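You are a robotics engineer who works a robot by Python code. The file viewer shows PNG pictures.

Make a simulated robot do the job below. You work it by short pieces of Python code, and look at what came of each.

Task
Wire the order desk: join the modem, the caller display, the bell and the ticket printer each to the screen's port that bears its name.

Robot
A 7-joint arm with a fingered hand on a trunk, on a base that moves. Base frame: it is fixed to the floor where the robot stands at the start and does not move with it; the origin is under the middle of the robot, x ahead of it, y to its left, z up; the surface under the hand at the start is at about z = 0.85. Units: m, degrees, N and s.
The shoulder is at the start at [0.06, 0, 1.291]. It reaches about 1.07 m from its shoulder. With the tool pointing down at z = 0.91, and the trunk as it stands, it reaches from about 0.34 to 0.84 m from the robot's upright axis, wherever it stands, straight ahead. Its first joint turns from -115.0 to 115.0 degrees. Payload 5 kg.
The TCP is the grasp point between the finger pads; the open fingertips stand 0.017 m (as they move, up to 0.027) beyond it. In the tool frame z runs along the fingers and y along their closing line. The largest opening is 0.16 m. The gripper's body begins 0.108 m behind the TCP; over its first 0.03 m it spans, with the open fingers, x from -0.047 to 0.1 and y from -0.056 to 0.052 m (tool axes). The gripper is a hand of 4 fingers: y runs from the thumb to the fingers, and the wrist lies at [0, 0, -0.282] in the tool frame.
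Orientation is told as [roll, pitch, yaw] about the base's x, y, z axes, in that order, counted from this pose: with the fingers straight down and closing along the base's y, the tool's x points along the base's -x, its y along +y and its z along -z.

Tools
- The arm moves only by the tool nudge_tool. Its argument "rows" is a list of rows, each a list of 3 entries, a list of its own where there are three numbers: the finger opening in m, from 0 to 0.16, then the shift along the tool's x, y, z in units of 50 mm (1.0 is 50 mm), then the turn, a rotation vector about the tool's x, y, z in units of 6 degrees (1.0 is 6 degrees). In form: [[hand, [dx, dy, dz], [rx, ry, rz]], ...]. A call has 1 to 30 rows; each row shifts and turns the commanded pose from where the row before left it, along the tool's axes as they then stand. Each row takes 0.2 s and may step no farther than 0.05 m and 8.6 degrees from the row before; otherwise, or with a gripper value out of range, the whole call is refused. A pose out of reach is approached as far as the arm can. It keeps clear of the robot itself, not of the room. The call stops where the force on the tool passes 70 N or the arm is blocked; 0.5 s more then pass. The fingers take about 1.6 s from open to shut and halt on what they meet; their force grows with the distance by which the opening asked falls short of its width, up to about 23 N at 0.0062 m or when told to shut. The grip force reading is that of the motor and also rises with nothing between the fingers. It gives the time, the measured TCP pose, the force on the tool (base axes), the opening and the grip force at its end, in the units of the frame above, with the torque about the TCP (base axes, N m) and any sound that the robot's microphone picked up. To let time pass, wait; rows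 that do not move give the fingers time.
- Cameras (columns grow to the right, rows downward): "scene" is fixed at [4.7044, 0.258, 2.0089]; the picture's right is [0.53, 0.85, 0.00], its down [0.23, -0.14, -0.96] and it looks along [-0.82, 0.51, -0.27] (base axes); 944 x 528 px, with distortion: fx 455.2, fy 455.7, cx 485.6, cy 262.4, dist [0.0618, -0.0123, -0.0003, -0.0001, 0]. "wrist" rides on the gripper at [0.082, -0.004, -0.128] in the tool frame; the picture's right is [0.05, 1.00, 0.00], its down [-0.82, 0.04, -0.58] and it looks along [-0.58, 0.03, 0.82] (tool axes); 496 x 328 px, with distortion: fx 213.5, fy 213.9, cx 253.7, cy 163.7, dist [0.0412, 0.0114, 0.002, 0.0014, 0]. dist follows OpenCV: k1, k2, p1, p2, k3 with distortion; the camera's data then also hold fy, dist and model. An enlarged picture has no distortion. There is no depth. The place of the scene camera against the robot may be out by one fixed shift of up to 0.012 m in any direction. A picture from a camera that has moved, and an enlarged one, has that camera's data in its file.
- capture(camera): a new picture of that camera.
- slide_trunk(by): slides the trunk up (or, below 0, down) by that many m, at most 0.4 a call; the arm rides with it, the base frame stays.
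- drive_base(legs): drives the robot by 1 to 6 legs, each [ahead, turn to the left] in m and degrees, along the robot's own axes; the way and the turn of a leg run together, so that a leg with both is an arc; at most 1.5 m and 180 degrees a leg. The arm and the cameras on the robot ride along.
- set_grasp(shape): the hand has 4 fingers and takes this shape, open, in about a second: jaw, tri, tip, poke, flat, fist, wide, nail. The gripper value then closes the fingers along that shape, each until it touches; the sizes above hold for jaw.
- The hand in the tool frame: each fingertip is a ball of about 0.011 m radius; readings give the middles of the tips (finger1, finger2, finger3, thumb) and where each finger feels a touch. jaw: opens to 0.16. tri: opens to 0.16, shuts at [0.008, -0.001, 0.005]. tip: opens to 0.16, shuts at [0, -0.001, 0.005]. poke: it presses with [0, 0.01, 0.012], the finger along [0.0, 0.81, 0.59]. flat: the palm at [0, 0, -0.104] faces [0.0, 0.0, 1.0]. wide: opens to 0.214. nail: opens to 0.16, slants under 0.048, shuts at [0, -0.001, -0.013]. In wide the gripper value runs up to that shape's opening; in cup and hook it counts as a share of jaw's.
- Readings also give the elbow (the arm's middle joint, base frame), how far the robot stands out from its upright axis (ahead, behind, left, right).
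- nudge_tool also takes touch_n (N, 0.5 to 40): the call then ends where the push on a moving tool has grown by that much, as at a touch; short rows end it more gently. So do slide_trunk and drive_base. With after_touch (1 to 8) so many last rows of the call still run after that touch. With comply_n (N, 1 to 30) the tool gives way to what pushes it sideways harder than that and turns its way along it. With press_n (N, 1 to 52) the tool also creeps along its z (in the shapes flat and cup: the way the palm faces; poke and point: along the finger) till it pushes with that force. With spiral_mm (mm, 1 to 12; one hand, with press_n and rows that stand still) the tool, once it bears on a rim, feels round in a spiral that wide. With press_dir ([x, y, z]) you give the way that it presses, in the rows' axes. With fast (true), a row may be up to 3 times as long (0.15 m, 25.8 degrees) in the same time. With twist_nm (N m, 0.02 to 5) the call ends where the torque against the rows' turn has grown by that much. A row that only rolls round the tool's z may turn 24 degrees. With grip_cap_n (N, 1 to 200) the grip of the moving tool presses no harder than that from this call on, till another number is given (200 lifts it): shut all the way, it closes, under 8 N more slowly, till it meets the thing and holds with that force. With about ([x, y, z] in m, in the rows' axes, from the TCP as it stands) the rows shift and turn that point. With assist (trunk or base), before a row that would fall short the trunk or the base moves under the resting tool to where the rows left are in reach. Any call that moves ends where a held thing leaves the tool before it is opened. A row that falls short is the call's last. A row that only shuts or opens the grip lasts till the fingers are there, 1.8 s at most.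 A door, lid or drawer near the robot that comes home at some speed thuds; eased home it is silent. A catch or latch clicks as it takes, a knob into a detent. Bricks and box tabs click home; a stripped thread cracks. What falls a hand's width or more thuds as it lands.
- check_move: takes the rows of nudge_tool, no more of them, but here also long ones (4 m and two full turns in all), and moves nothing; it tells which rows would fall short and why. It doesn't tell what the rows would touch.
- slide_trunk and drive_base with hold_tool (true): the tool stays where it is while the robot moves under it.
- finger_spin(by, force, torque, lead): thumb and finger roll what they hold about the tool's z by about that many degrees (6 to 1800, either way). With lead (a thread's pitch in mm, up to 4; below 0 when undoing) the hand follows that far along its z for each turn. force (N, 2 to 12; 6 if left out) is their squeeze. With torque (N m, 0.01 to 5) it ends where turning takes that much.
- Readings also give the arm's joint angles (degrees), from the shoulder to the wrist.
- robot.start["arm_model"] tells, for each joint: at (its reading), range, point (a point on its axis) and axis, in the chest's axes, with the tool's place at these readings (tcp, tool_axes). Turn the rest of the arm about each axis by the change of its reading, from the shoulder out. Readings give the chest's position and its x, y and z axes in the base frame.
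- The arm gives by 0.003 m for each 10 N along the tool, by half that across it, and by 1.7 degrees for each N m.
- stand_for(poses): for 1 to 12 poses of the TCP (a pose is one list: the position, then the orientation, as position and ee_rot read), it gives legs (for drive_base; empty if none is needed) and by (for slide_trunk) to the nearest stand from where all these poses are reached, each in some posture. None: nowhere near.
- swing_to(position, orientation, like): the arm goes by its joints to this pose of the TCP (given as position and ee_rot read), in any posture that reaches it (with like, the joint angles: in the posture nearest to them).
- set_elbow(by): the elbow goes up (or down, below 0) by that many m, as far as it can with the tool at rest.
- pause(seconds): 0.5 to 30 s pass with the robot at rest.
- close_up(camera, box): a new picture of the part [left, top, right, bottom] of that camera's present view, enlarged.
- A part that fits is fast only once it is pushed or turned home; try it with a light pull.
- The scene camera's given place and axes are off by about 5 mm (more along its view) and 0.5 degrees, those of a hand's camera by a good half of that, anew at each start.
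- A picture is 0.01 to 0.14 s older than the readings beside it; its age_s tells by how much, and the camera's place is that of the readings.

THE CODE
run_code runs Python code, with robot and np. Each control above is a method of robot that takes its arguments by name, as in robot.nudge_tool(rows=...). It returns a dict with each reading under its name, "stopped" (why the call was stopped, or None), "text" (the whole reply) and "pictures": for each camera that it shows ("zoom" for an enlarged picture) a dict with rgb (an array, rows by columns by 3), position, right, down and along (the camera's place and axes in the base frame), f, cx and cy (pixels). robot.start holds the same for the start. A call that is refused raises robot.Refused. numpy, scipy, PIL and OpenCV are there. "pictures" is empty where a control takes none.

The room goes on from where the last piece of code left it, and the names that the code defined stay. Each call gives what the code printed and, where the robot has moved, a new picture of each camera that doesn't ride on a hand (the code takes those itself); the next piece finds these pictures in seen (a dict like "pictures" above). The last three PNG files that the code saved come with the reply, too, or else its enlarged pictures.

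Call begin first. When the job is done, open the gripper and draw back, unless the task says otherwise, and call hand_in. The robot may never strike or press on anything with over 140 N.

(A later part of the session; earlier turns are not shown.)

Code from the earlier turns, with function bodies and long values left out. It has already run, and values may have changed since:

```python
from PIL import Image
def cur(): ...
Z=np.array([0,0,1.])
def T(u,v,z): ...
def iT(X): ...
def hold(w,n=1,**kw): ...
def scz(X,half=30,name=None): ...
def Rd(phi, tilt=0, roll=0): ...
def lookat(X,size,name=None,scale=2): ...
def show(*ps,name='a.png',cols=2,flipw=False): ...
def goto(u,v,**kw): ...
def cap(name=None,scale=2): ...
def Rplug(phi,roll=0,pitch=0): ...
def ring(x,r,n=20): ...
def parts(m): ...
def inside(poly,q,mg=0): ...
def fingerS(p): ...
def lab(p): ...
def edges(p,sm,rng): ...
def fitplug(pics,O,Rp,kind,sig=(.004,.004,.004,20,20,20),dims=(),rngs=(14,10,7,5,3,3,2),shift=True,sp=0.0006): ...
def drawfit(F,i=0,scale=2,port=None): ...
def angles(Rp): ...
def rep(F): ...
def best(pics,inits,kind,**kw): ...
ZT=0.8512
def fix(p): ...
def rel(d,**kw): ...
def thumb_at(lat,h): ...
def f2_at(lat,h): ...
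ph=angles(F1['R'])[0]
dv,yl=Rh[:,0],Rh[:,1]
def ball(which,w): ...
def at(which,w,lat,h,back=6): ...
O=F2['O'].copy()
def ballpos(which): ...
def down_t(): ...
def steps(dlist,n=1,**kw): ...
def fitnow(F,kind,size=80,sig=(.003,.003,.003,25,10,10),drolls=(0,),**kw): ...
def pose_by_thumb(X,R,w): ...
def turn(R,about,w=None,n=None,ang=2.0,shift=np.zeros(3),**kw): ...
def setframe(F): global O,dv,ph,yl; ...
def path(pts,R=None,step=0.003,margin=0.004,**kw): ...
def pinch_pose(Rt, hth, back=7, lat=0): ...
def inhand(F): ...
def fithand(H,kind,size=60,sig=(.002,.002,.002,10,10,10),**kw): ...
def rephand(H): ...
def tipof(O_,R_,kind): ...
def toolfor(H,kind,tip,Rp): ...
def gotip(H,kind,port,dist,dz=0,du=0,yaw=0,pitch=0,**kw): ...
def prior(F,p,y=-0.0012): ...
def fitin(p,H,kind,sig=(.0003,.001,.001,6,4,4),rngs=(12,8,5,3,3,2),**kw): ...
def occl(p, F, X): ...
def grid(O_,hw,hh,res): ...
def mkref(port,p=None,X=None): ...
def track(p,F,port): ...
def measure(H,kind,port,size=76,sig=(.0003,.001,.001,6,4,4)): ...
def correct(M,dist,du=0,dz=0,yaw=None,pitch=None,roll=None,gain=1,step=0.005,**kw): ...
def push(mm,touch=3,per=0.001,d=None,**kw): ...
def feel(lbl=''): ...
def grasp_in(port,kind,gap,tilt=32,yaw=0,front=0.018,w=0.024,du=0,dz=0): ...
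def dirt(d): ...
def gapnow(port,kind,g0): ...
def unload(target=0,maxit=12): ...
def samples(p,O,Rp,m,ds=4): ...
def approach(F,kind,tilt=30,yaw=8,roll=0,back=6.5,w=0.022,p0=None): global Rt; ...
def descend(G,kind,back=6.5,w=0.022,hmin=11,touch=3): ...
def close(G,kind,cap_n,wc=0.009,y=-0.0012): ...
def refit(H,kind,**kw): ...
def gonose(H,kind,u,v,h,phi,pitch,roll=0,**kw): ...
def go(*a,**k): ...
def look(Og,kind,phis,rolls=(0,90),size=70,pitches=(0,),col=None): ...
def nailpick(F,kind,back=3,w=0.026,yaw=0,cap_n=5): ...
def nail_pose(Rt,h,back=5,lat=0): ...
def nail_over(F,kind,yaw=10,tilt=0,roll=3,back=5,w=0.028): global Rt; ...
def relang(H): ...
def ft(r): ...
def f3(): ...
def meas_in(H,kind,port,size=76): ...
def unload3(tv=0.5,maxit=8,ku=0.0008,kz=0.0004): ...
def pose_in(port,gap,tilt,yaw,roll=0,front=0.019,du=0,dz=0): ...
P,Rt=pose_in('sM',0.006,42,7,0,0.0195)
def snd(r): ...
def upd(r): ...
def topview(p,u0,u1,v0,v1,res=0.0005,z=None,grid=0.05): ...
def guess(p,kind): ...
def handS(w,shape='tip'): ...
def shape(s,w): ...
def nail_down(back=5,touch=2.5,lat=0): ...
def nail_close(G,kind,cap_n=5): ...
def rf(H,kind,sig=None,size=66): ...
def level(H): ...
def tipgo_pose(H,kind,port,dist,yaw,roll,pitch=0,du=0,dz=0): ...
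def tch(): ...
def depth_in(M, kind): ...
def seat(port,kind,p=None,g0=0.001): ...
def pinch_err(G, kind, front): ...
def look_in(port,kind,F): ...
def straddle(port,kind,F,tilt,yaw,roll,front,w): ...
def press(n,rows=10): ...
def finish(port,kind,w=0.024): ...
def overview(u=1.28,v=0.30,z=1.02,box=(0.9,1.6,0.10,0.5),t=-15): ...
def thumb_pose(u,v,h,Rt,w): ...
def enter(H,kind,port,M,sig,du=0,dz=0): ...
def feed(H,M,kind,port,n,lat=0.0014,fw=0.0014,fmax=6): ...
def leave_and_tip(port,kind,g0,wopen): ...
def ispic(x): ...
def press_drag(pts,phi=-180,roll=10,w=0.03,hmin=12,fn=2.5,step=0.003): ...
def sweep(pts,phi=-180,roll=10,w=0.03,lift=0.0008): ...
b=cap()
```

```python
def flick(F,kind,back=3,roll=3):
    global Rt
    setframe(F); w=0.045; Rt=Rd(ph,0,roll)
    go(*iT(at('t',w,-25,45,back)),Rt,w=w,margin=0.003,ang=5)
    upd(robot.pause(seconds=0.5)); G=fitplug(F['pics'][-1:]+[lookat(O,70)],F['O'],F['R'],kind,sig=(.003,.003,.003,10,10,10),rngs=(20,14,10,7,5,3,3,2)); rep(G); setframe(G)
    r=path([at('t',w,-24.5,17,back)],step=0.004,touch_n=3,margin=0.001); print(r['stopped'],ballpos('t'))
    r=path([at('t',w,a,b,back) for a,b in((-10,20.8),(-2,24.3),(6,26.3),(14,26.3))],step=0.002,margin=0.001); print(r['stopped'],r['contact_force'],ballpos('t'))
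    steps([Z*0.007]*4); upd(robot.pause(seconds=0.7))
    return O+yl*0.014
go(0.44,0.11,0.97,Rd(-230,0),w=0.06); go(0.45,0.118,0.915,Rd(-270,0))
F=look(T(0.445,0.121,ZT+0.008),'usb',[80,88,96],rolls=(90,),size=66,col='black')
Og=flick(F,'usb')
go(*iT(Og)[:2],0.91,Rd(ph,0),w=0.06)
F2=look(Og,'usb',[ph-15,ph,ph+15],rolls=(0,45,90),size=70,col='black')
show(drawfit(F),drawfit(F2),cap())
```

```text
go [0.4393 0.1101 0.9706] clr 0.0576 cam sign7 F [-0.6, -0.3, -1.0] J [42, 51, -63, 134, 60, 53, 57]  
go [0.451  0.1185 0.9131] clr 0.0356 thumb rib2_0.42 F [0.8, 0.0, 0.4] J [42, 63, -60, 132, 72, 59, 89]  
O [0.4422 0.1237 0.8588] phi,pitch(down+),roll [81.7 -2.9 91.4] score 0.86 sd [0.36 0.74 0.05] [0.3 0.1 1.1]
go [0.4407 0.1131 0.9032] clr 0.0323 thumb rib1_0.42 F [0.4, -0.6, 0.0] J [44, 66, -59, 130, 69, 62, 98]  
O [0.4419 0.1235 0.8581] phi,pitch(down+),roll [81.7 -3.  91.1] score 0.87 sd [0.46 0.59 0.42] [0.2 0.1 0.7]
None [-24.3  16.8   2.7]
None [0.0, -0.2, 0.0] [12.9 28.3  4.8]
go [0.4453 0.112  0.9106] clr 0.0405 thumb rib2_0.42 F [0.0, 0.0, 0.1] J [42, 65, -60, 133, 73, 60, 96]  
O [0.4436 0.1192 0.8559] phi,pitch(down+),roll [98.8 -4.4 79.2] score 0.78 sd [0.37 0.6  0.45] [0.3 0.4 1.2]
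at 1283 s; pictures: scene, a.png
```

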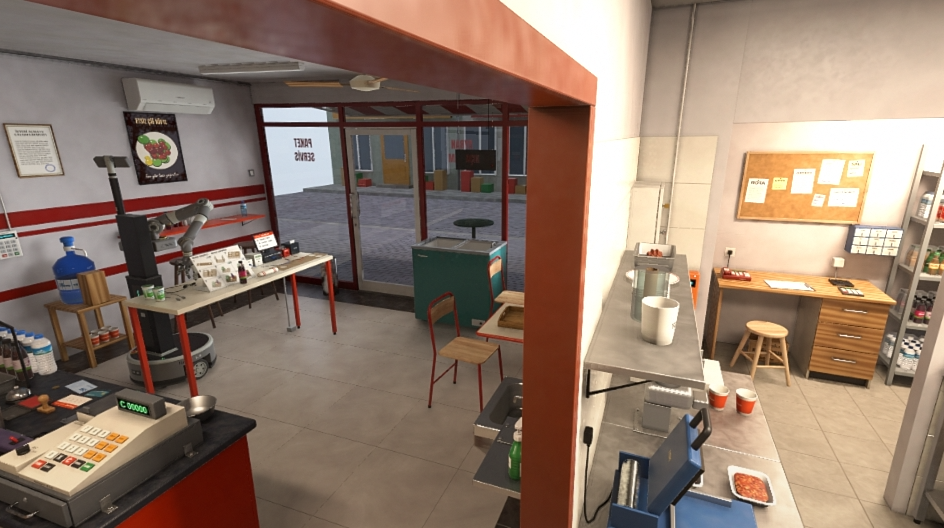

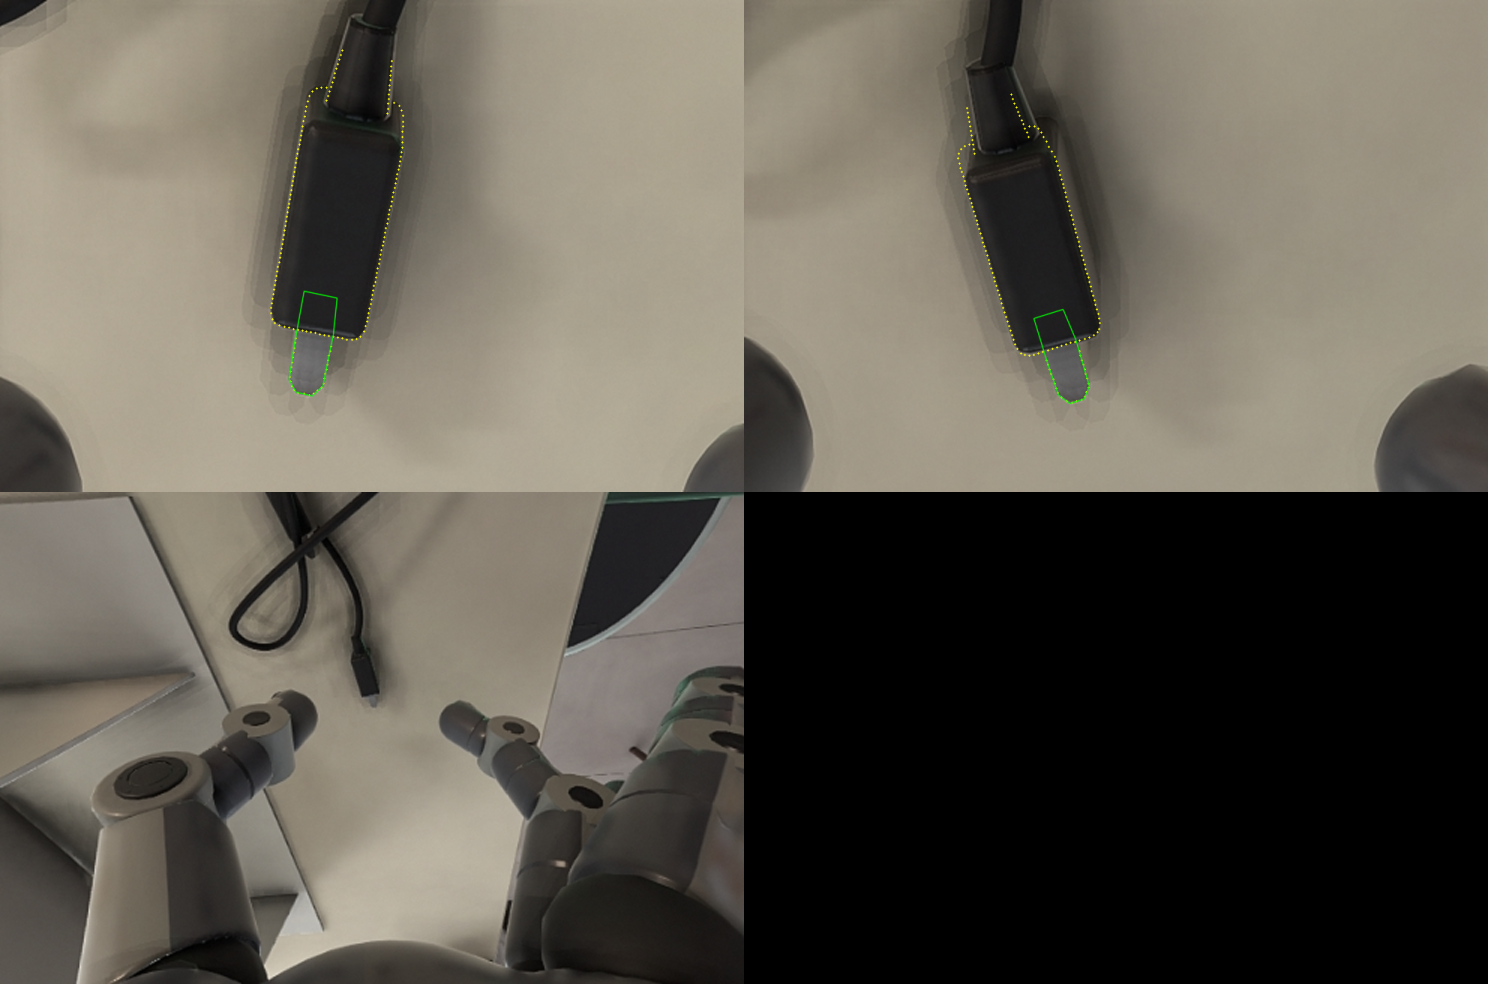

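```python
def thinpick(F,kind,back=3,cap_n=12):
    G=approach(F,kind,tilt=0,yaw=0,back=back,w=0.018)
    r=descend(G,kind,back=back,w=0.018,hmin=14.5,touch=2.5)
    r=hold(0.002,6,grip_cap_n=cap_n); print(ft(r),tch()); return G
F2['O'][2]=ZT+0.008
F2=fitplug(F2['pics'],F2['O'],Rplug(99,90),'usb',sig=(.004,.001,.004,4,10,3)); rep(F2)
G=thinpick(F2,'usb'); a=lookat(O,66)
r=steps([Z*0.002]*6)
go(0.72,0.115,0.882,Rd(-270,0),step=0.005,touch_n=3)
b=cap(); show(a,b)
```

```text
O [0.4417 0.118  0.859 ] phi,pitch(down+),roll [98.2 -1.4 88.9] score 0.77 sd [0.25 0.51 0.09] [0.4 0.2 1.1]
go [0.4395 0.1189 0.8972] clr 0.0316 thumb rib1_0.42 F [-0.3, 0.4, 0.0] J [45, 65, -57, 131, 75, 58, 78]  
O [0.4419 0.1181 0.8584] phi,pitch(down+),roll [98.  -1.7 88.9] score 0.84 sd [0.46 0.56 0.42] [0.2 0.1 0.7]
go [0.4385 0.1167 0.8767] clr 0.03 thumb rib1_0.42 F [-0.1, 0.0, -0.3] J [46, 67, -55, 130, 79, 57, 77]  
 [0.5, -0.3, -0.5] None [-21.9  15.4   1.2] [17.9 11.9  2.2]
w 0.0074 g 12.4 f1 [29.7, 96.0, 4.2] f2 [0.0, 14.0, 5.5] f3 [-29.5, 97.4, 4.5] th [0.4, -16.1, 4.2] [None, [0, 6, 6], None, [0, -6, 4]]
go [0.719  0.1173 0.8799] clr 0.0326 thumb rib1_0.69 F [0.1, 0.2, -0.7] J [11, 67, -54, 120, 70, 56, 133]
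at 1305 s; pictures: scene, a.png
```

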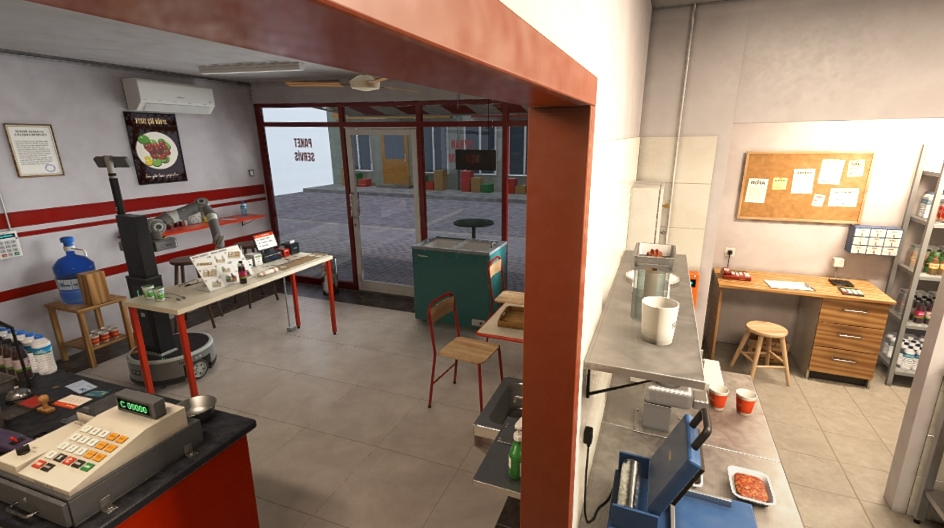

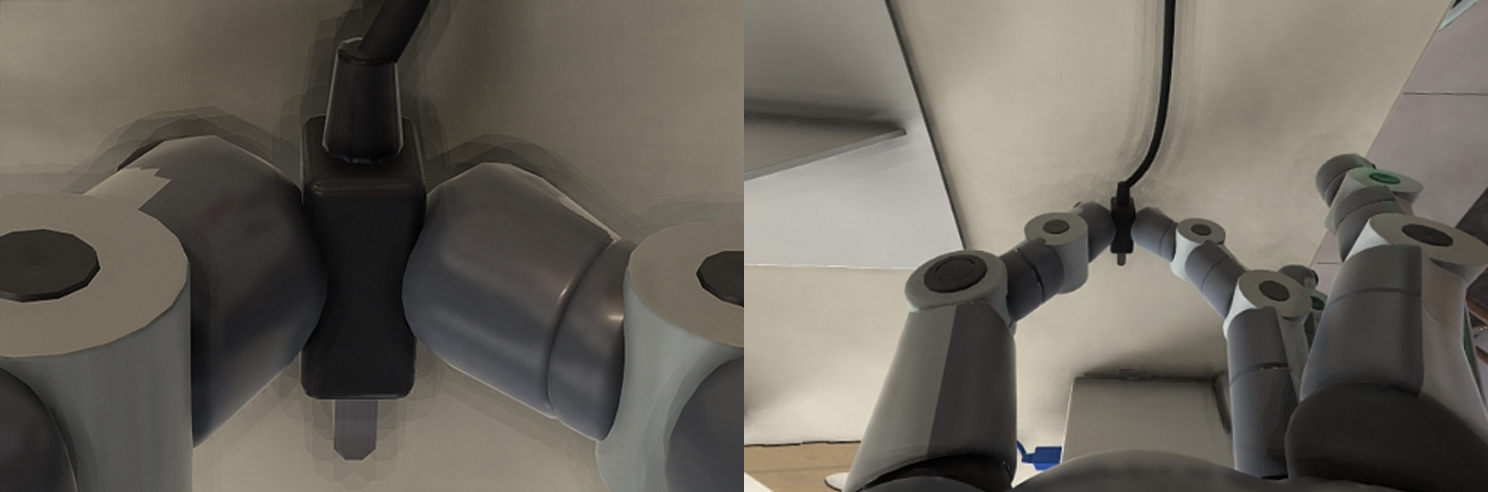

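```python
def setdown(wopen=0.02):
    r=steps([-Z*0.001]*20,touch_n=1.5); print('down',iT(cur()[0]),r['contact_force'],tch())
    hold(wopen-0.006,3); hold(wopen,3); steps([Z*0.007]*6)
def flick(F,kind,back=2,roll=3,side=1):
    global Rt
    setframe(F); w=0.045
    Rt=Rd(ph,0,roll*side); who='t' if side>0 else 'f'; o=0 if side>0 else -2
    go(*iT(at(who,w,-25*side,45,back)),Rt,w=w,margin=0.003,ang=5)
    upd(robot.pause(seconds=0.5)); G=fitplug(F['pics'][-1:]+[lookat(O,70)],F['O'],F['R'],kind,sig=(.003,.003,.003,10,10,10),rngs=(20,14,10,7,5,3,3,2)); rep(G); setframe(G)
    r=path([at(who,w,(-24.5-o)*side,16.5+o,back)],step=0.004,touch_n=3,margin=0.001); print(r['stopped'],ballpos(who))
    ims=[]
    for seg in(((-10-o,20.3+o),(-2-o,23.5+o)),((6,25+o),(13,25+o))):
        r=path([at(who,w,a*side,b,back) for a,b in seg],step=0.002,margin=0.001); print(r['stopped'],r['contact_force'],ballpos(who)); ims.append(lookat(O+yl*0.007*side,70))
    steps([Z*0.007]*4); upd(robot.pause(seconds=0.7))
    return O+yl*0.014*side,ims
setdown()
q=iT(cur()[0]); go(q[0]+0.005,q[1],0.912,w=0.05)
F=look(T(q[0]+0.003,q[1],ZT+0.008),'usb',[80,90,100],rolls=(90,),size=66,col='black')
Og,ims=flick(F,'usb')
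go(*iT(Og)[:2],0.91,Rd(ph,0),w=0.06)
F2=look(Og,'usb',[ph-15,ph,ph+15],rolls=(0,45,90),size=70,col='black')
show(drawfit(F),*ims,drawfit(F2))
```

```text
down [0.7183 0.1159 0.8685] [-1.1, 0.1, 0.5] [None, [0, 6, 6], None, [0, -7, 6]]
go [0.7245 0.1162 0.9119] clr 0.0426 thumb rib2_0.69 F [-0.6, 0.4, 0.4] J [9, 64, -57, 121, 65, 58, 136]  
O [0.7209 0.1188 0.859 ] phi,pitch(down+),roll [89.9 -3.  90. ] score 0.96 sd [0.25 0.49 0.04] [0.5 0.1 1. ]
go [0.7198 0.1077 0.9012] clr 0.0419 thumb rib1_0.69 F [-0.3, -0.2, 0.0] J [12, 65, -56, 120, 62, 61, 136]  
O [0.7211 0.1187 0.8589] phi,pitch(down+),roll [89.9 -3.3 90. ] score 0.96 sd [0.45 0.53 0.42] [0.3 0.1 0.7]
None [-24.6  16.8   3.4]
None [-0.4, -1.3, 0.2] [-1.  22.9  2.4]
None [0.2, 0.3, 1.7] [11.5 24.5  2.7]
go [0.7193 0.1029 0.9114] clr 0.0488 thumb rib2_0.69 F [0.1, 0.0, 0.5] J [9, 63, -57, 123, 65, 58, 136]  
O [0.7191 0.1107 0.859 ] phi,pitch(down+),roll [96.1 -3.  87.7] score 0.94 sd [0.32 0.51 0.37] [0.3 0.4 1. ]
at 1324 s; pictures: scene, a.png
```

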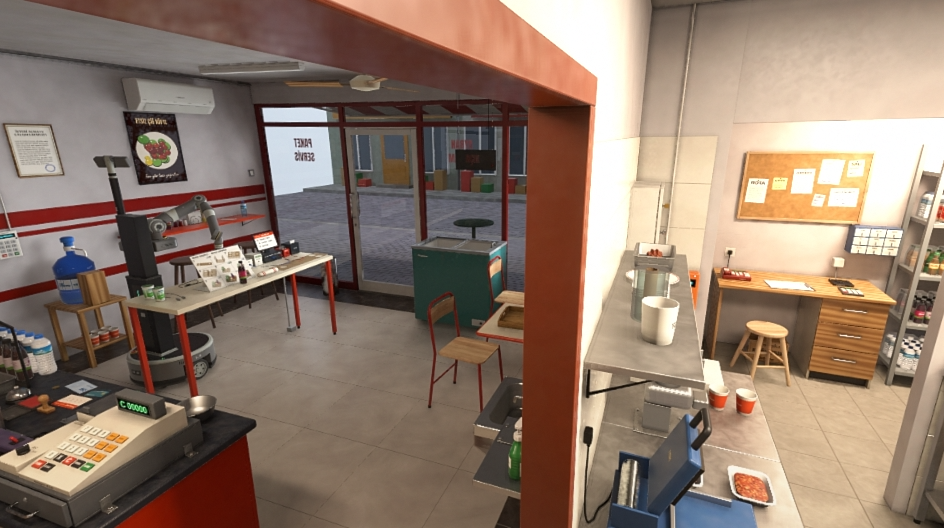

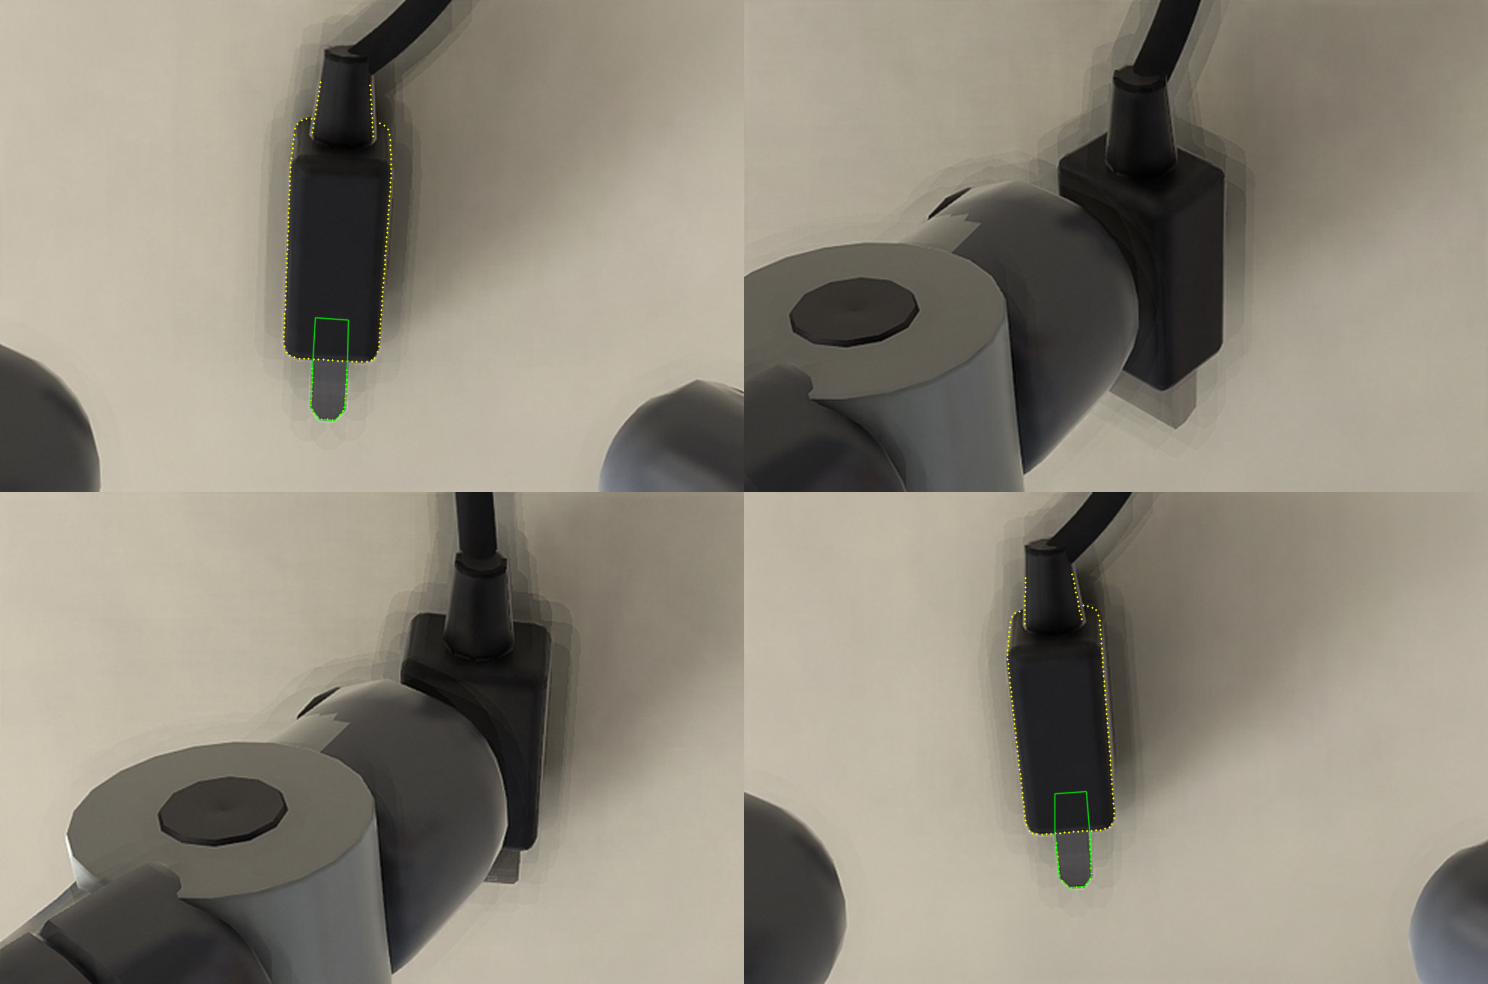

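```python
Og,ims=flick(F2,'usb',side=-1,roll=2)
go(*iT(Og)[:2],0.91,Rd(ph,0),w=0.06)
F3=look(Og,'usb',[ph-15,ph,ph+15],rolls=(0,45,90),size=70,col='black')
show(*ims,drawfit(F3),scz(T(0.4,0.1,0.87),18))
```

```text
go [0.7197 0.1206 0.9031] clr 0.0392 thumb rib1_0.69 F [-0.3, 0.0, -0.3] J [10, 64, -56, 122, 69, 55, 128]  
O [0.7204 0.1106 0.8568] phi,pitch(down+),roll [96.2 -3.  89.8] score 0.87 sd [0.48 0.62 0.42] [0.3 0.1 0.8]
None [23.6 14.   1.8]
None [-0.5, 0.3, 0.4] [-1.2 20.4  2.1]
None [-0.2, 0.5, 0.4] [-14.1  22.2   3.8]
go [0.7218 0.1256 0.9101] clr 0.0227 thumb rib2_0.69 F [0.1, -0.5, 1.4] J [11, 64, -56, 120, 65, 57, 129]  
O [0.7179 0.1355 0.8595] phi,pitch(down+),roll [84.9 -3.2 90.5] score 0.94 sd [0.28 0.53 0.05] [0.5 0.1 1.1]
at 1335 s; pictures: scene, a.png
```

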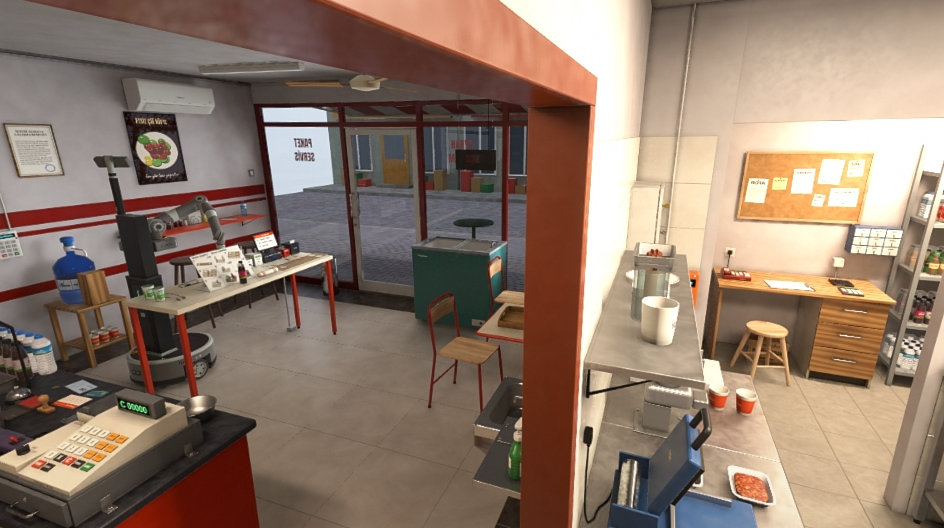

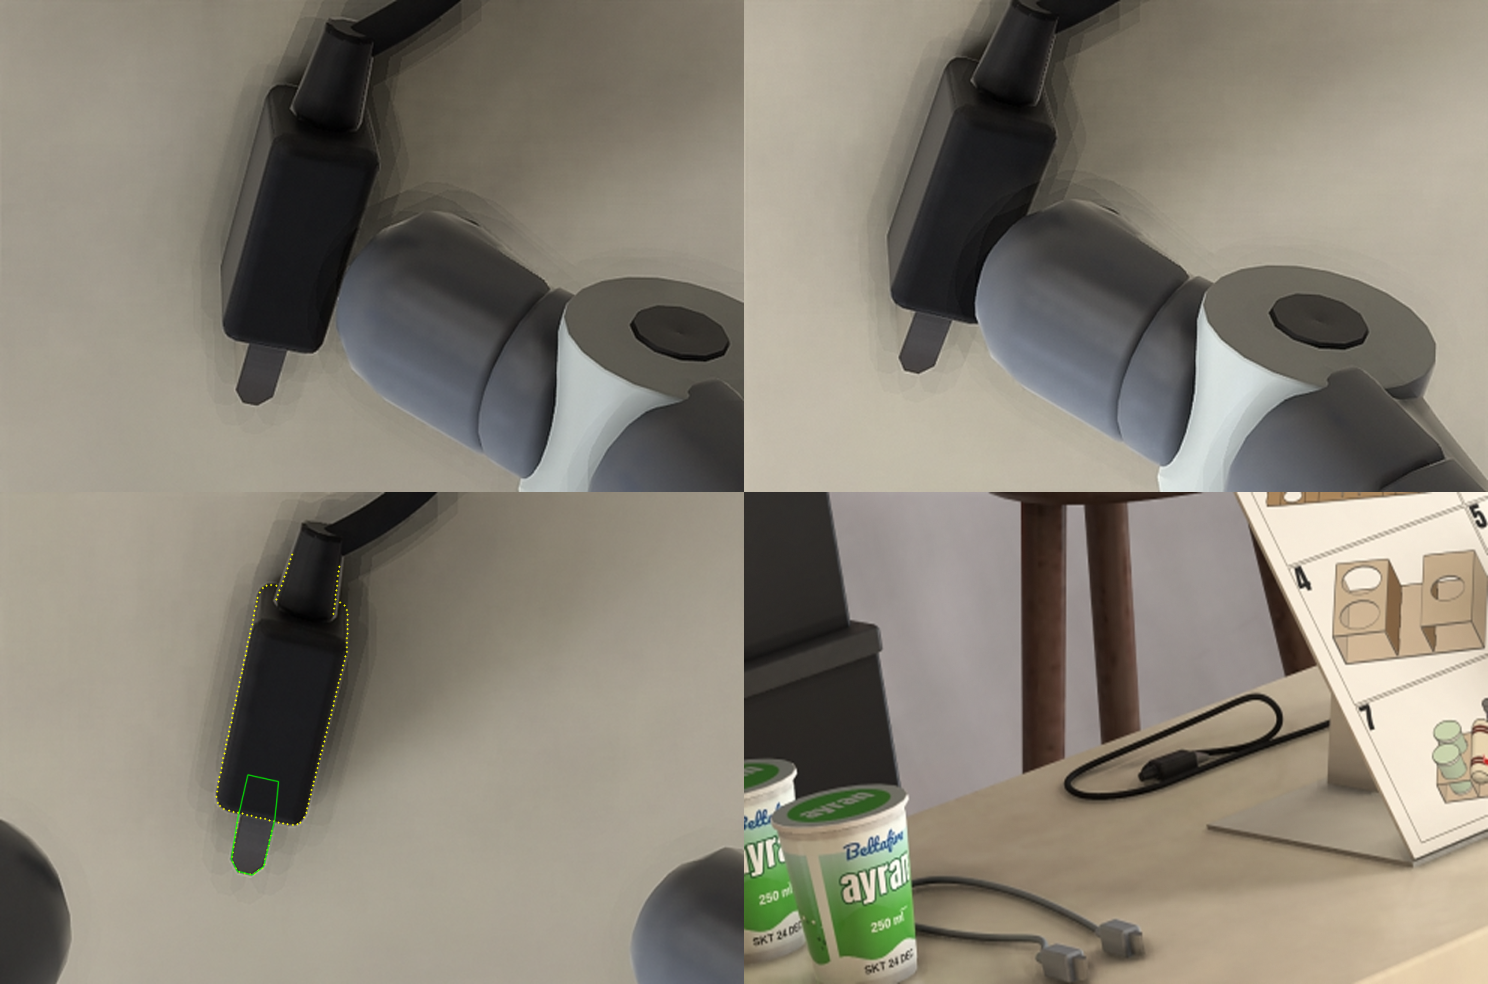

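```python
def roll_over(F,kind,side=1,back=1,roll=0,fn=1.5,trav=(0.009,0.009,0.006)):
    global Rt
    setframe(F); w=0.045; Rt=Rd(ph,0,roll); who='t' if side>0 else 'f'
    go(*iT(at(who,w,-25*side,48,back)),Rt,w=w,margin=0.003,ang=5)
    upd(robot.pause(seconds=0.5)); G=fitplug(F['pics'][-1:]+[lookat(O,70)],F['O'],F['R'],kind,sig=(.003,.003,.003,10,10,10),rngs=(20,14,10,7,5,3,3,2)); rep(G); setframe(G)
    path([at(who,w,-10*side,32,back)],step=0.005,margin=0.001)
    r=path([at(who,w,-10*side,20,back)],step=0.001,touch_n=1.5,margin=0.001); print(r['contact_force'],ballpos(who),tch()); ims=[]
    for d in trav:
        r=steps([yl*side*d/6]*6,press_n=fn,press_dir=dirt(-Z)); print(r['contact_force'],ballpos(who),tch()); ims.append(lookat(O+yl*0.007*side,70))
    return O+yl*0.014*side,ims
F3['O']=F3['O'].copy()
Og,ims=roll_over(F3,'usb',side=-1)
show(*ims)
```

```text
go [0.716  0.1445 0.903 ] clr 0.0083 thumb rib2_0.69 F [0.5, 0.3, 0.9] J [13, 67, -58, 117, 64, 60, 139]  
O [0.7178 0.1355 0.8589] phi,pitch(down+),roll [85.  -3.5 91.9] score 0.92 sd [0.47 0.62 0.42] [0.3 0.1 0.8]
Traceback (most recent call last):
  File "code176", line 12, in <module>
    Og,ims=roll_over(F3,'usb',side=-1)
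           ~~~~~~~~~^^^^^^^^^^^^^^^^^^
  File "code176", line 6, in roll_over
    path([at(who,w,-10*side,32,back)],step=0.005,margin=0.001)
    ~~~~^^^^^^^^^^^^^^^^^^^^^^^^^^^^^^^^^^^^^^^^^^^^^^^^^^^^^^
  File "code58", line 7, in path
    if c[0]<margin: raise Exception('too close %s'%(c,))
                    ^^^^^^^^^^^^^^^^^^^^^^^^^^^^^^^^^^^^
Exception: too close (np.float64(-0.0027), 'thumb', 'rib2_0.69')
at 1337 s; pictures: scene, 1498_zoom.png
```

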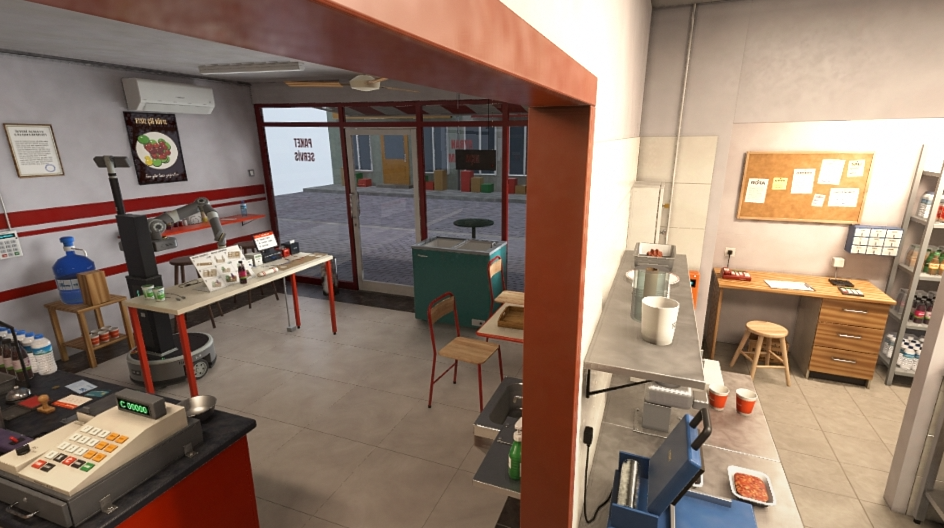

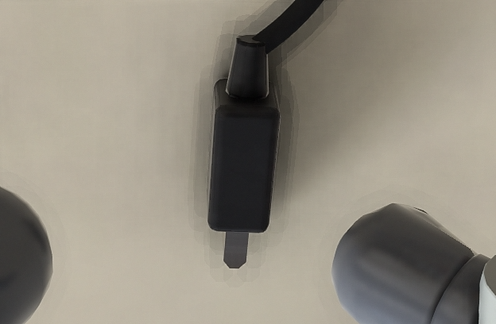

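```python
G=thinpick(F3,'usb')
r=steps([Z*0.002]*5)
go(0.80,0.075,0.880,Rd(-270,0),step=0.005,touch_n=3)
setdown()
q=iT(cur()[0]); go(q[0]+0.005,q[1],0.912,w=0.05)
F=look(T(q[0]+0.003,q[1],ZT+0.008),'usb',[80,90,100],rolls=(90,),size=66,col='black')
Og,ims=roll_over(F,'usb',side=-1)
show(drawfit(F),*ims)
```

```text
go [0.7143 0.1352 0.8995] clr 0.0137 thumb rib2_0.69 F [-0.2, 0.0, 1.1] J [12, 67, -57, 118, 66, 60, 139]  
O [0.7174 0.1354 0.8594] phi,pitch(down+),roll [85.  -3.2 90.9] score 0.94 sd [0.46 0.57 0.42] [0.2 0.1 0.7]
go [0.7142 0.135  0.875 ] clr 0.0133 thumb rib1_0.69 F [0.2, 1.1, -0.3] J [14, 69, -55, 117, 69, 59, 138]  
 [0.0, 0.9, 0.0] None [-21.4  14.3   1.6] [20.2 11.9  1.7]
w 0.0078 g 11.9 f1 [30.6, 97.1, 3.9] f2 [0.7, 12.4, 6.0] f3 [-29.9, 104.6, 0.5] th [-0.3, -17.5, 4.5] [None, [0, 6, 6], None, [0, -8, 4]]
go [0.7985 0.0728 0.8797] clr 0.0239 thumb rib1_0.69 F [0.3, 0.7, -1.1] J [1, 67, -54, 117, 67, 58, 147]  
down [0.7997 0.0745 0.8692] [0.2, -0.9, 0.6] [None, [1, 4, 6], None, [0, -7, 5]]
go [0.8052 0.0743 0.9127] clr 0.0289 palm ant2 F [1.4, -0.2, 0.3] J [0, 64, -57, 118, 62, 60, 149]  
O [0.8016 0.0748 0.8593] phi,pitch(down+),roll [92.6 -3.3 89.8] score 0.86 sd [0.27 0.52 0.07] [0.5 0.2 1. ]
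go [0.7992 0.0842 0.9056] clr 0.0312 palm ant2 F [0.9, -0.2, -0.4] J [1, 65, -56, 117, 63, 59, 146]  
O [0.8012 0.0745 0.8594] phi,pitch(down+),roll [92.7 -2.9 91.5] score 0.86 sd [0.47 0.6  0.42] [0.2 0.1 0.8]
[0.0, -0.3, -0.1] [ 9.4 24.1  1.1] [None, [0, 28, 16], None, None]
[-0.7, -2.2, 3.8] [ 1.9 24.3  1.2] [None, [1, 32, 16], None, None]
[0.0, -0.8, 0.3] [-8.2 26.3  2.7] [None, [1, 33, 17], None, None]
[0.1, -0.1, 0.7] [-15.5  25.    0.4] [None, [-1, 31, 16], None, None]
at 1368 s; pictures: scene, a.png
```

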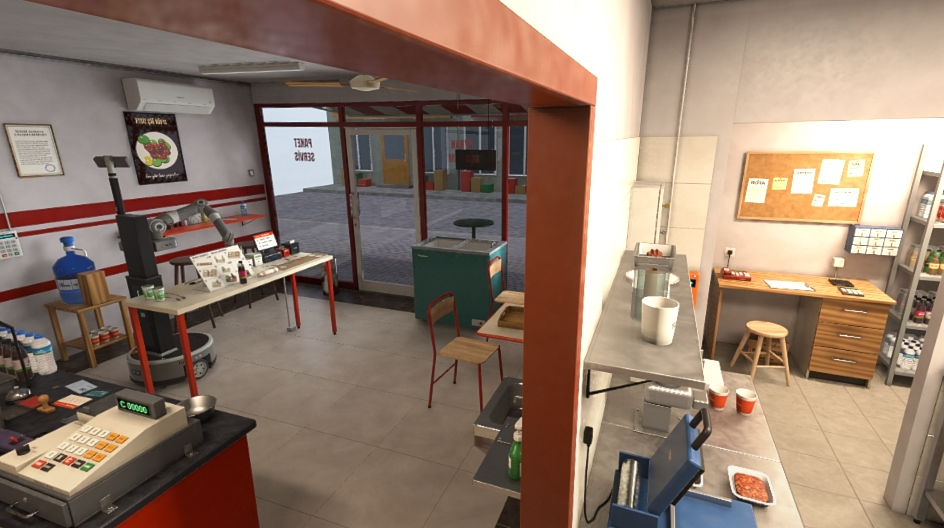

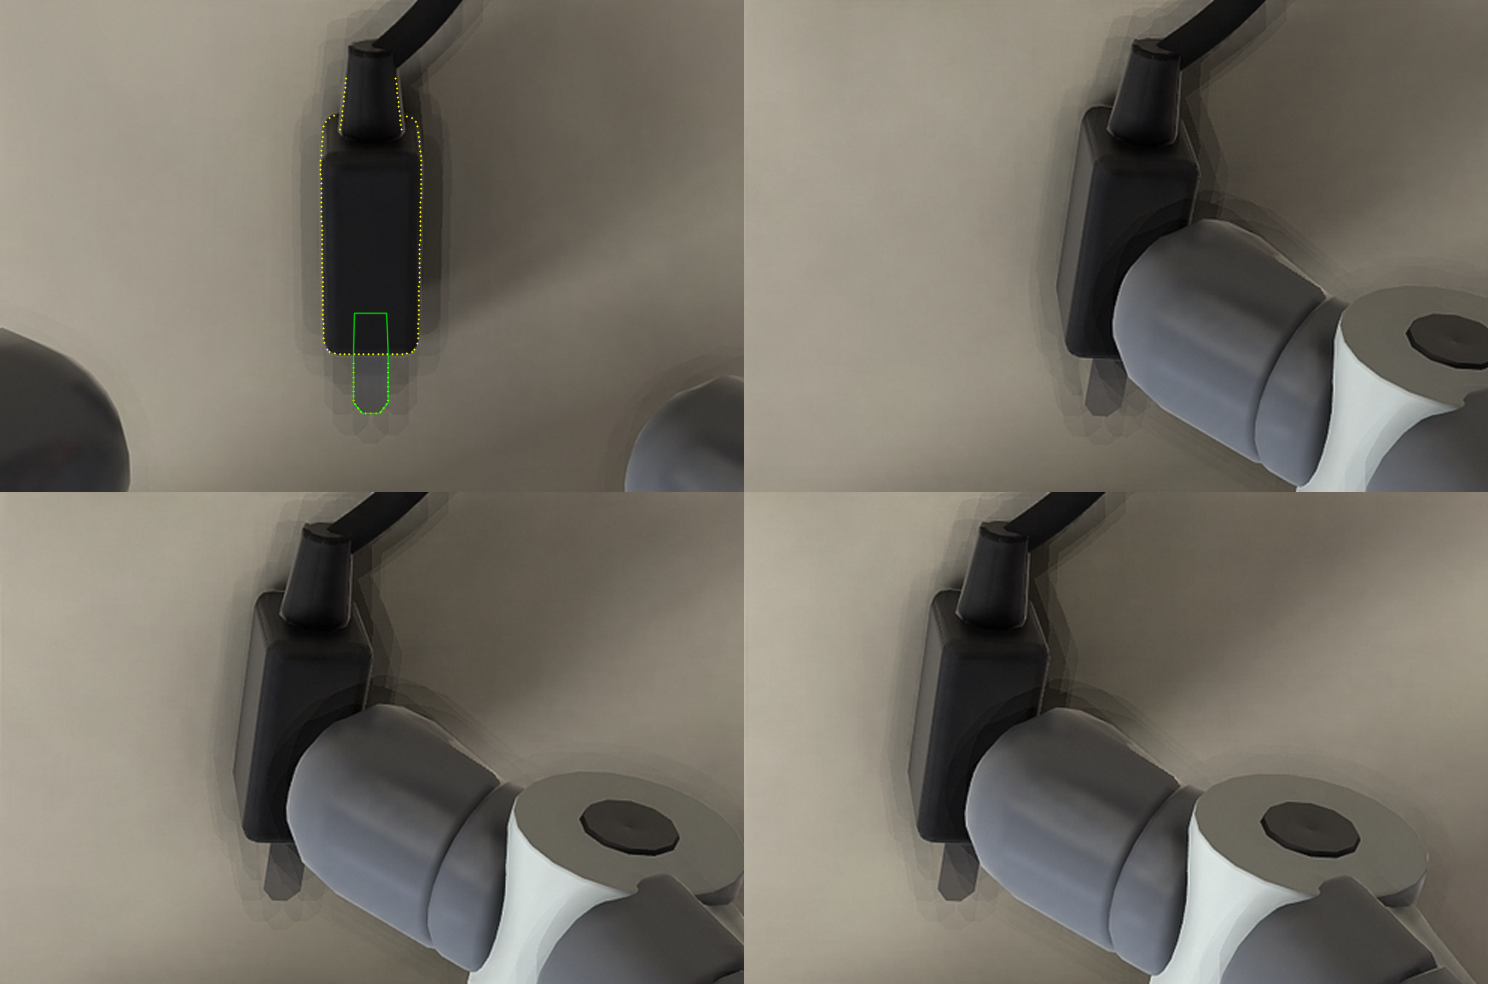

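```python
def flick(F,kind,back=1,roll=2,side=1):
    global Rt
    setframe(F); w=0.045
    Rt=Rd(ph,0,roll*side); who='t' if side>0 else 'f'; o=0 if side>0 else -2
    go(*iT(at(who,w,-25*side,45,back)),Rt,w=w,margin=0.003,ang=5)
    upd(robot.pause(seconds=0.5)); G=fitplug(F['pics'][-1:]+[lookat(O,70)],F['O'],F['R'],kind,sig=(.003,.003,.003,10,10,10),rngs=(20,14,10,7,5,3,3,2)); rep(G); setframe(G)
    r=path([at(who,w,(-23.5-o)*side,16+o,back)],step=0.004,touch_n=3,margin=0.001); print(r['stopped'],ballpos(who))
    ims=[]
    for seg in(((-19-o,16+o),(-12-o,21.3+o*0.6),(-3-o,24.3+o*0.8)),((6,25+o),(13,25+o))):
        r=path([at(who,w,a*side,b,back) for a,b in seg],step=0.002,margin=0.001); print(r['stopped'],r['contact_force'],ballpos(who)); ims.append(lookat(O+yl*0.007*side,70))
    return O+yl*0.014*side,ims
steps([Z*0.007]*4)
go(*iT(Og)[:2],0.91,Rd(ph,0),w=0.06)
F=look(Og-yl*0.008,'usb',[80,90,100],rolls=(90,),size=70,col='black')
Og,ims=flick(F,'usb',side=-1)
steps([Z*0.003]*8); upd(robot.pause(seconds=1)); c=lookat(Og,70)
show(drawfit(F),*ims,c)
```

```text
go [0.8027 0.0866 0.9107] clr 0.0343 palm ant2 F [-0.2, -0.4, -0.3] J [1, 65, -57, 116, 62, 59, 147]  
O [0.8017 0.0966 0.859 ] phi,pitch(down+),roll [91.9 -3.3 90.2] score 0.89 sd [0.31 0.57 0.04] [0.4 0.1 1.1]
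go [0.8014 0.1052 0.9033] clr 0.0351 palm ant2 F [0.0, -0.2, 0.1] J [3, 66, -57, 115, 64, 58, 146]  
O [0.8015 0.0969 0.8591] phi,pitch(down+),roll [91.8 -2.9 90.1] score 0.87 sd [0.46 0.57 0.42] [0.2 0.1 0.7]
None [21.  12.2  0.9]
None [-0.1, 0.2, 0.1] [ 2.2 24.6  2.3]
None [-0.2, -0.6, 2.3] [-14.1  21.5   1.2]
at 1382 s; pictures: scene, a.png
```

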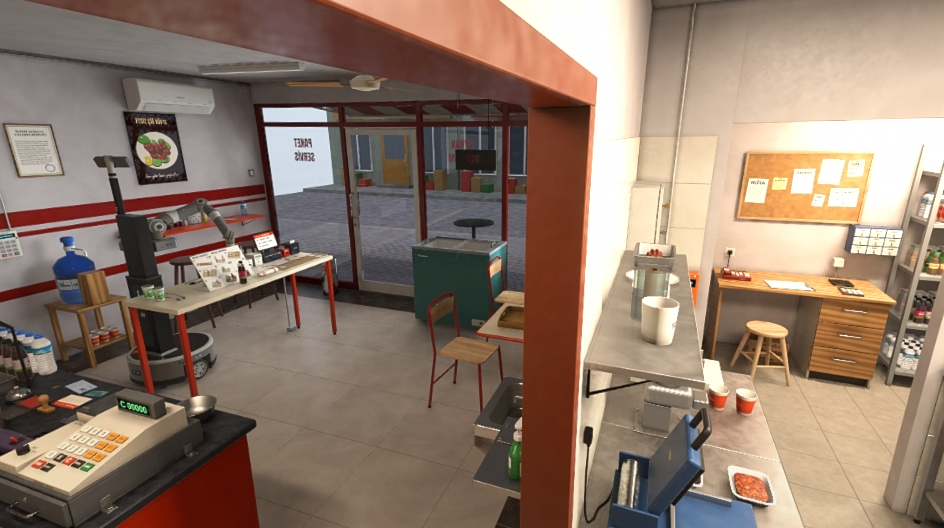

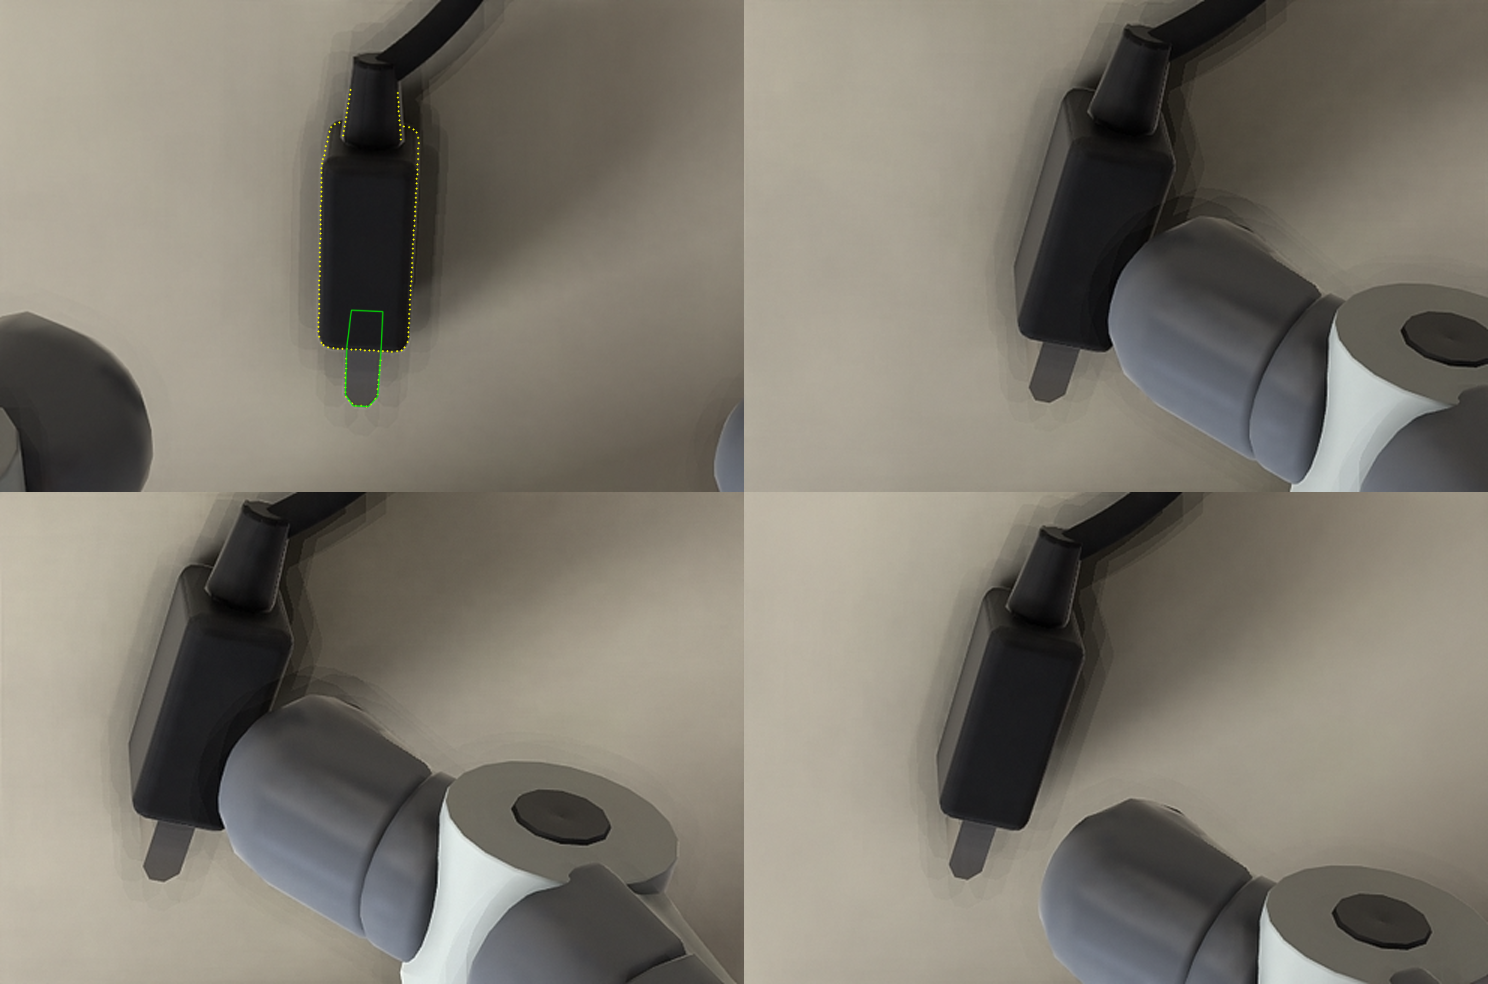

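```python
go(0.80,0.12,0.912,Rd(-272,0),w=0.06)
F=look(T(0.802,0.125,ZT+0.008),'usb',[75,85,95],rolls=(90,),size=70,col='black')
Og,ims=flick(F,'usb',side=1)
upd(robot.pause(seconds=8))
steps([Z*0.001]*4); upd(robot.pause(seconds=1)); c=lookat(Og,70)
steps([Z*0.001]*5); upd(robot.pause(seconds=1)); d=lookat(Og,70)
steps([Z*0.003]*6); upd(robot.pause(seconds=1)); e=lookat(Og,70)
show(*ims,c,d,e,cap())
```

```text
go [0.798  0.1182 0.9112] clr 0.0377 f3 ant2 F [-0.1, 0.3, 0.2] J [4, 67, -58, 113, 60, 62, 150]  
O [0.7997 0.1237 0.8585] phi,pitch(down+),roll [82.1 -3.5 90.3] score 0.91 sd [0.3  0.57 0.07] [0.4 0.1 1.1]
go [0.8016 0.1123 0.9017] clr 0.0286 f3 ant2 F [-0.4, -0.6, -0.6] J [6, 68, -58, 112, 60, 64, 155]  
O [0.7996 0.1235 0.8585] phi,pitch(down+),roll [82.2 -3.2 90.3] score 0.92 sd [0.46 0.56 0.42] [0.3 0.1 0.7]
None [-24.2  15.3   0.5]
None [0.1, -0.5, 0.0] [-3.1 23.5  2.2]
None [0.4, -0.5, 0.3] [15.4 26.2  0.1]
at 1407 s; pictures: scene, a.png
```

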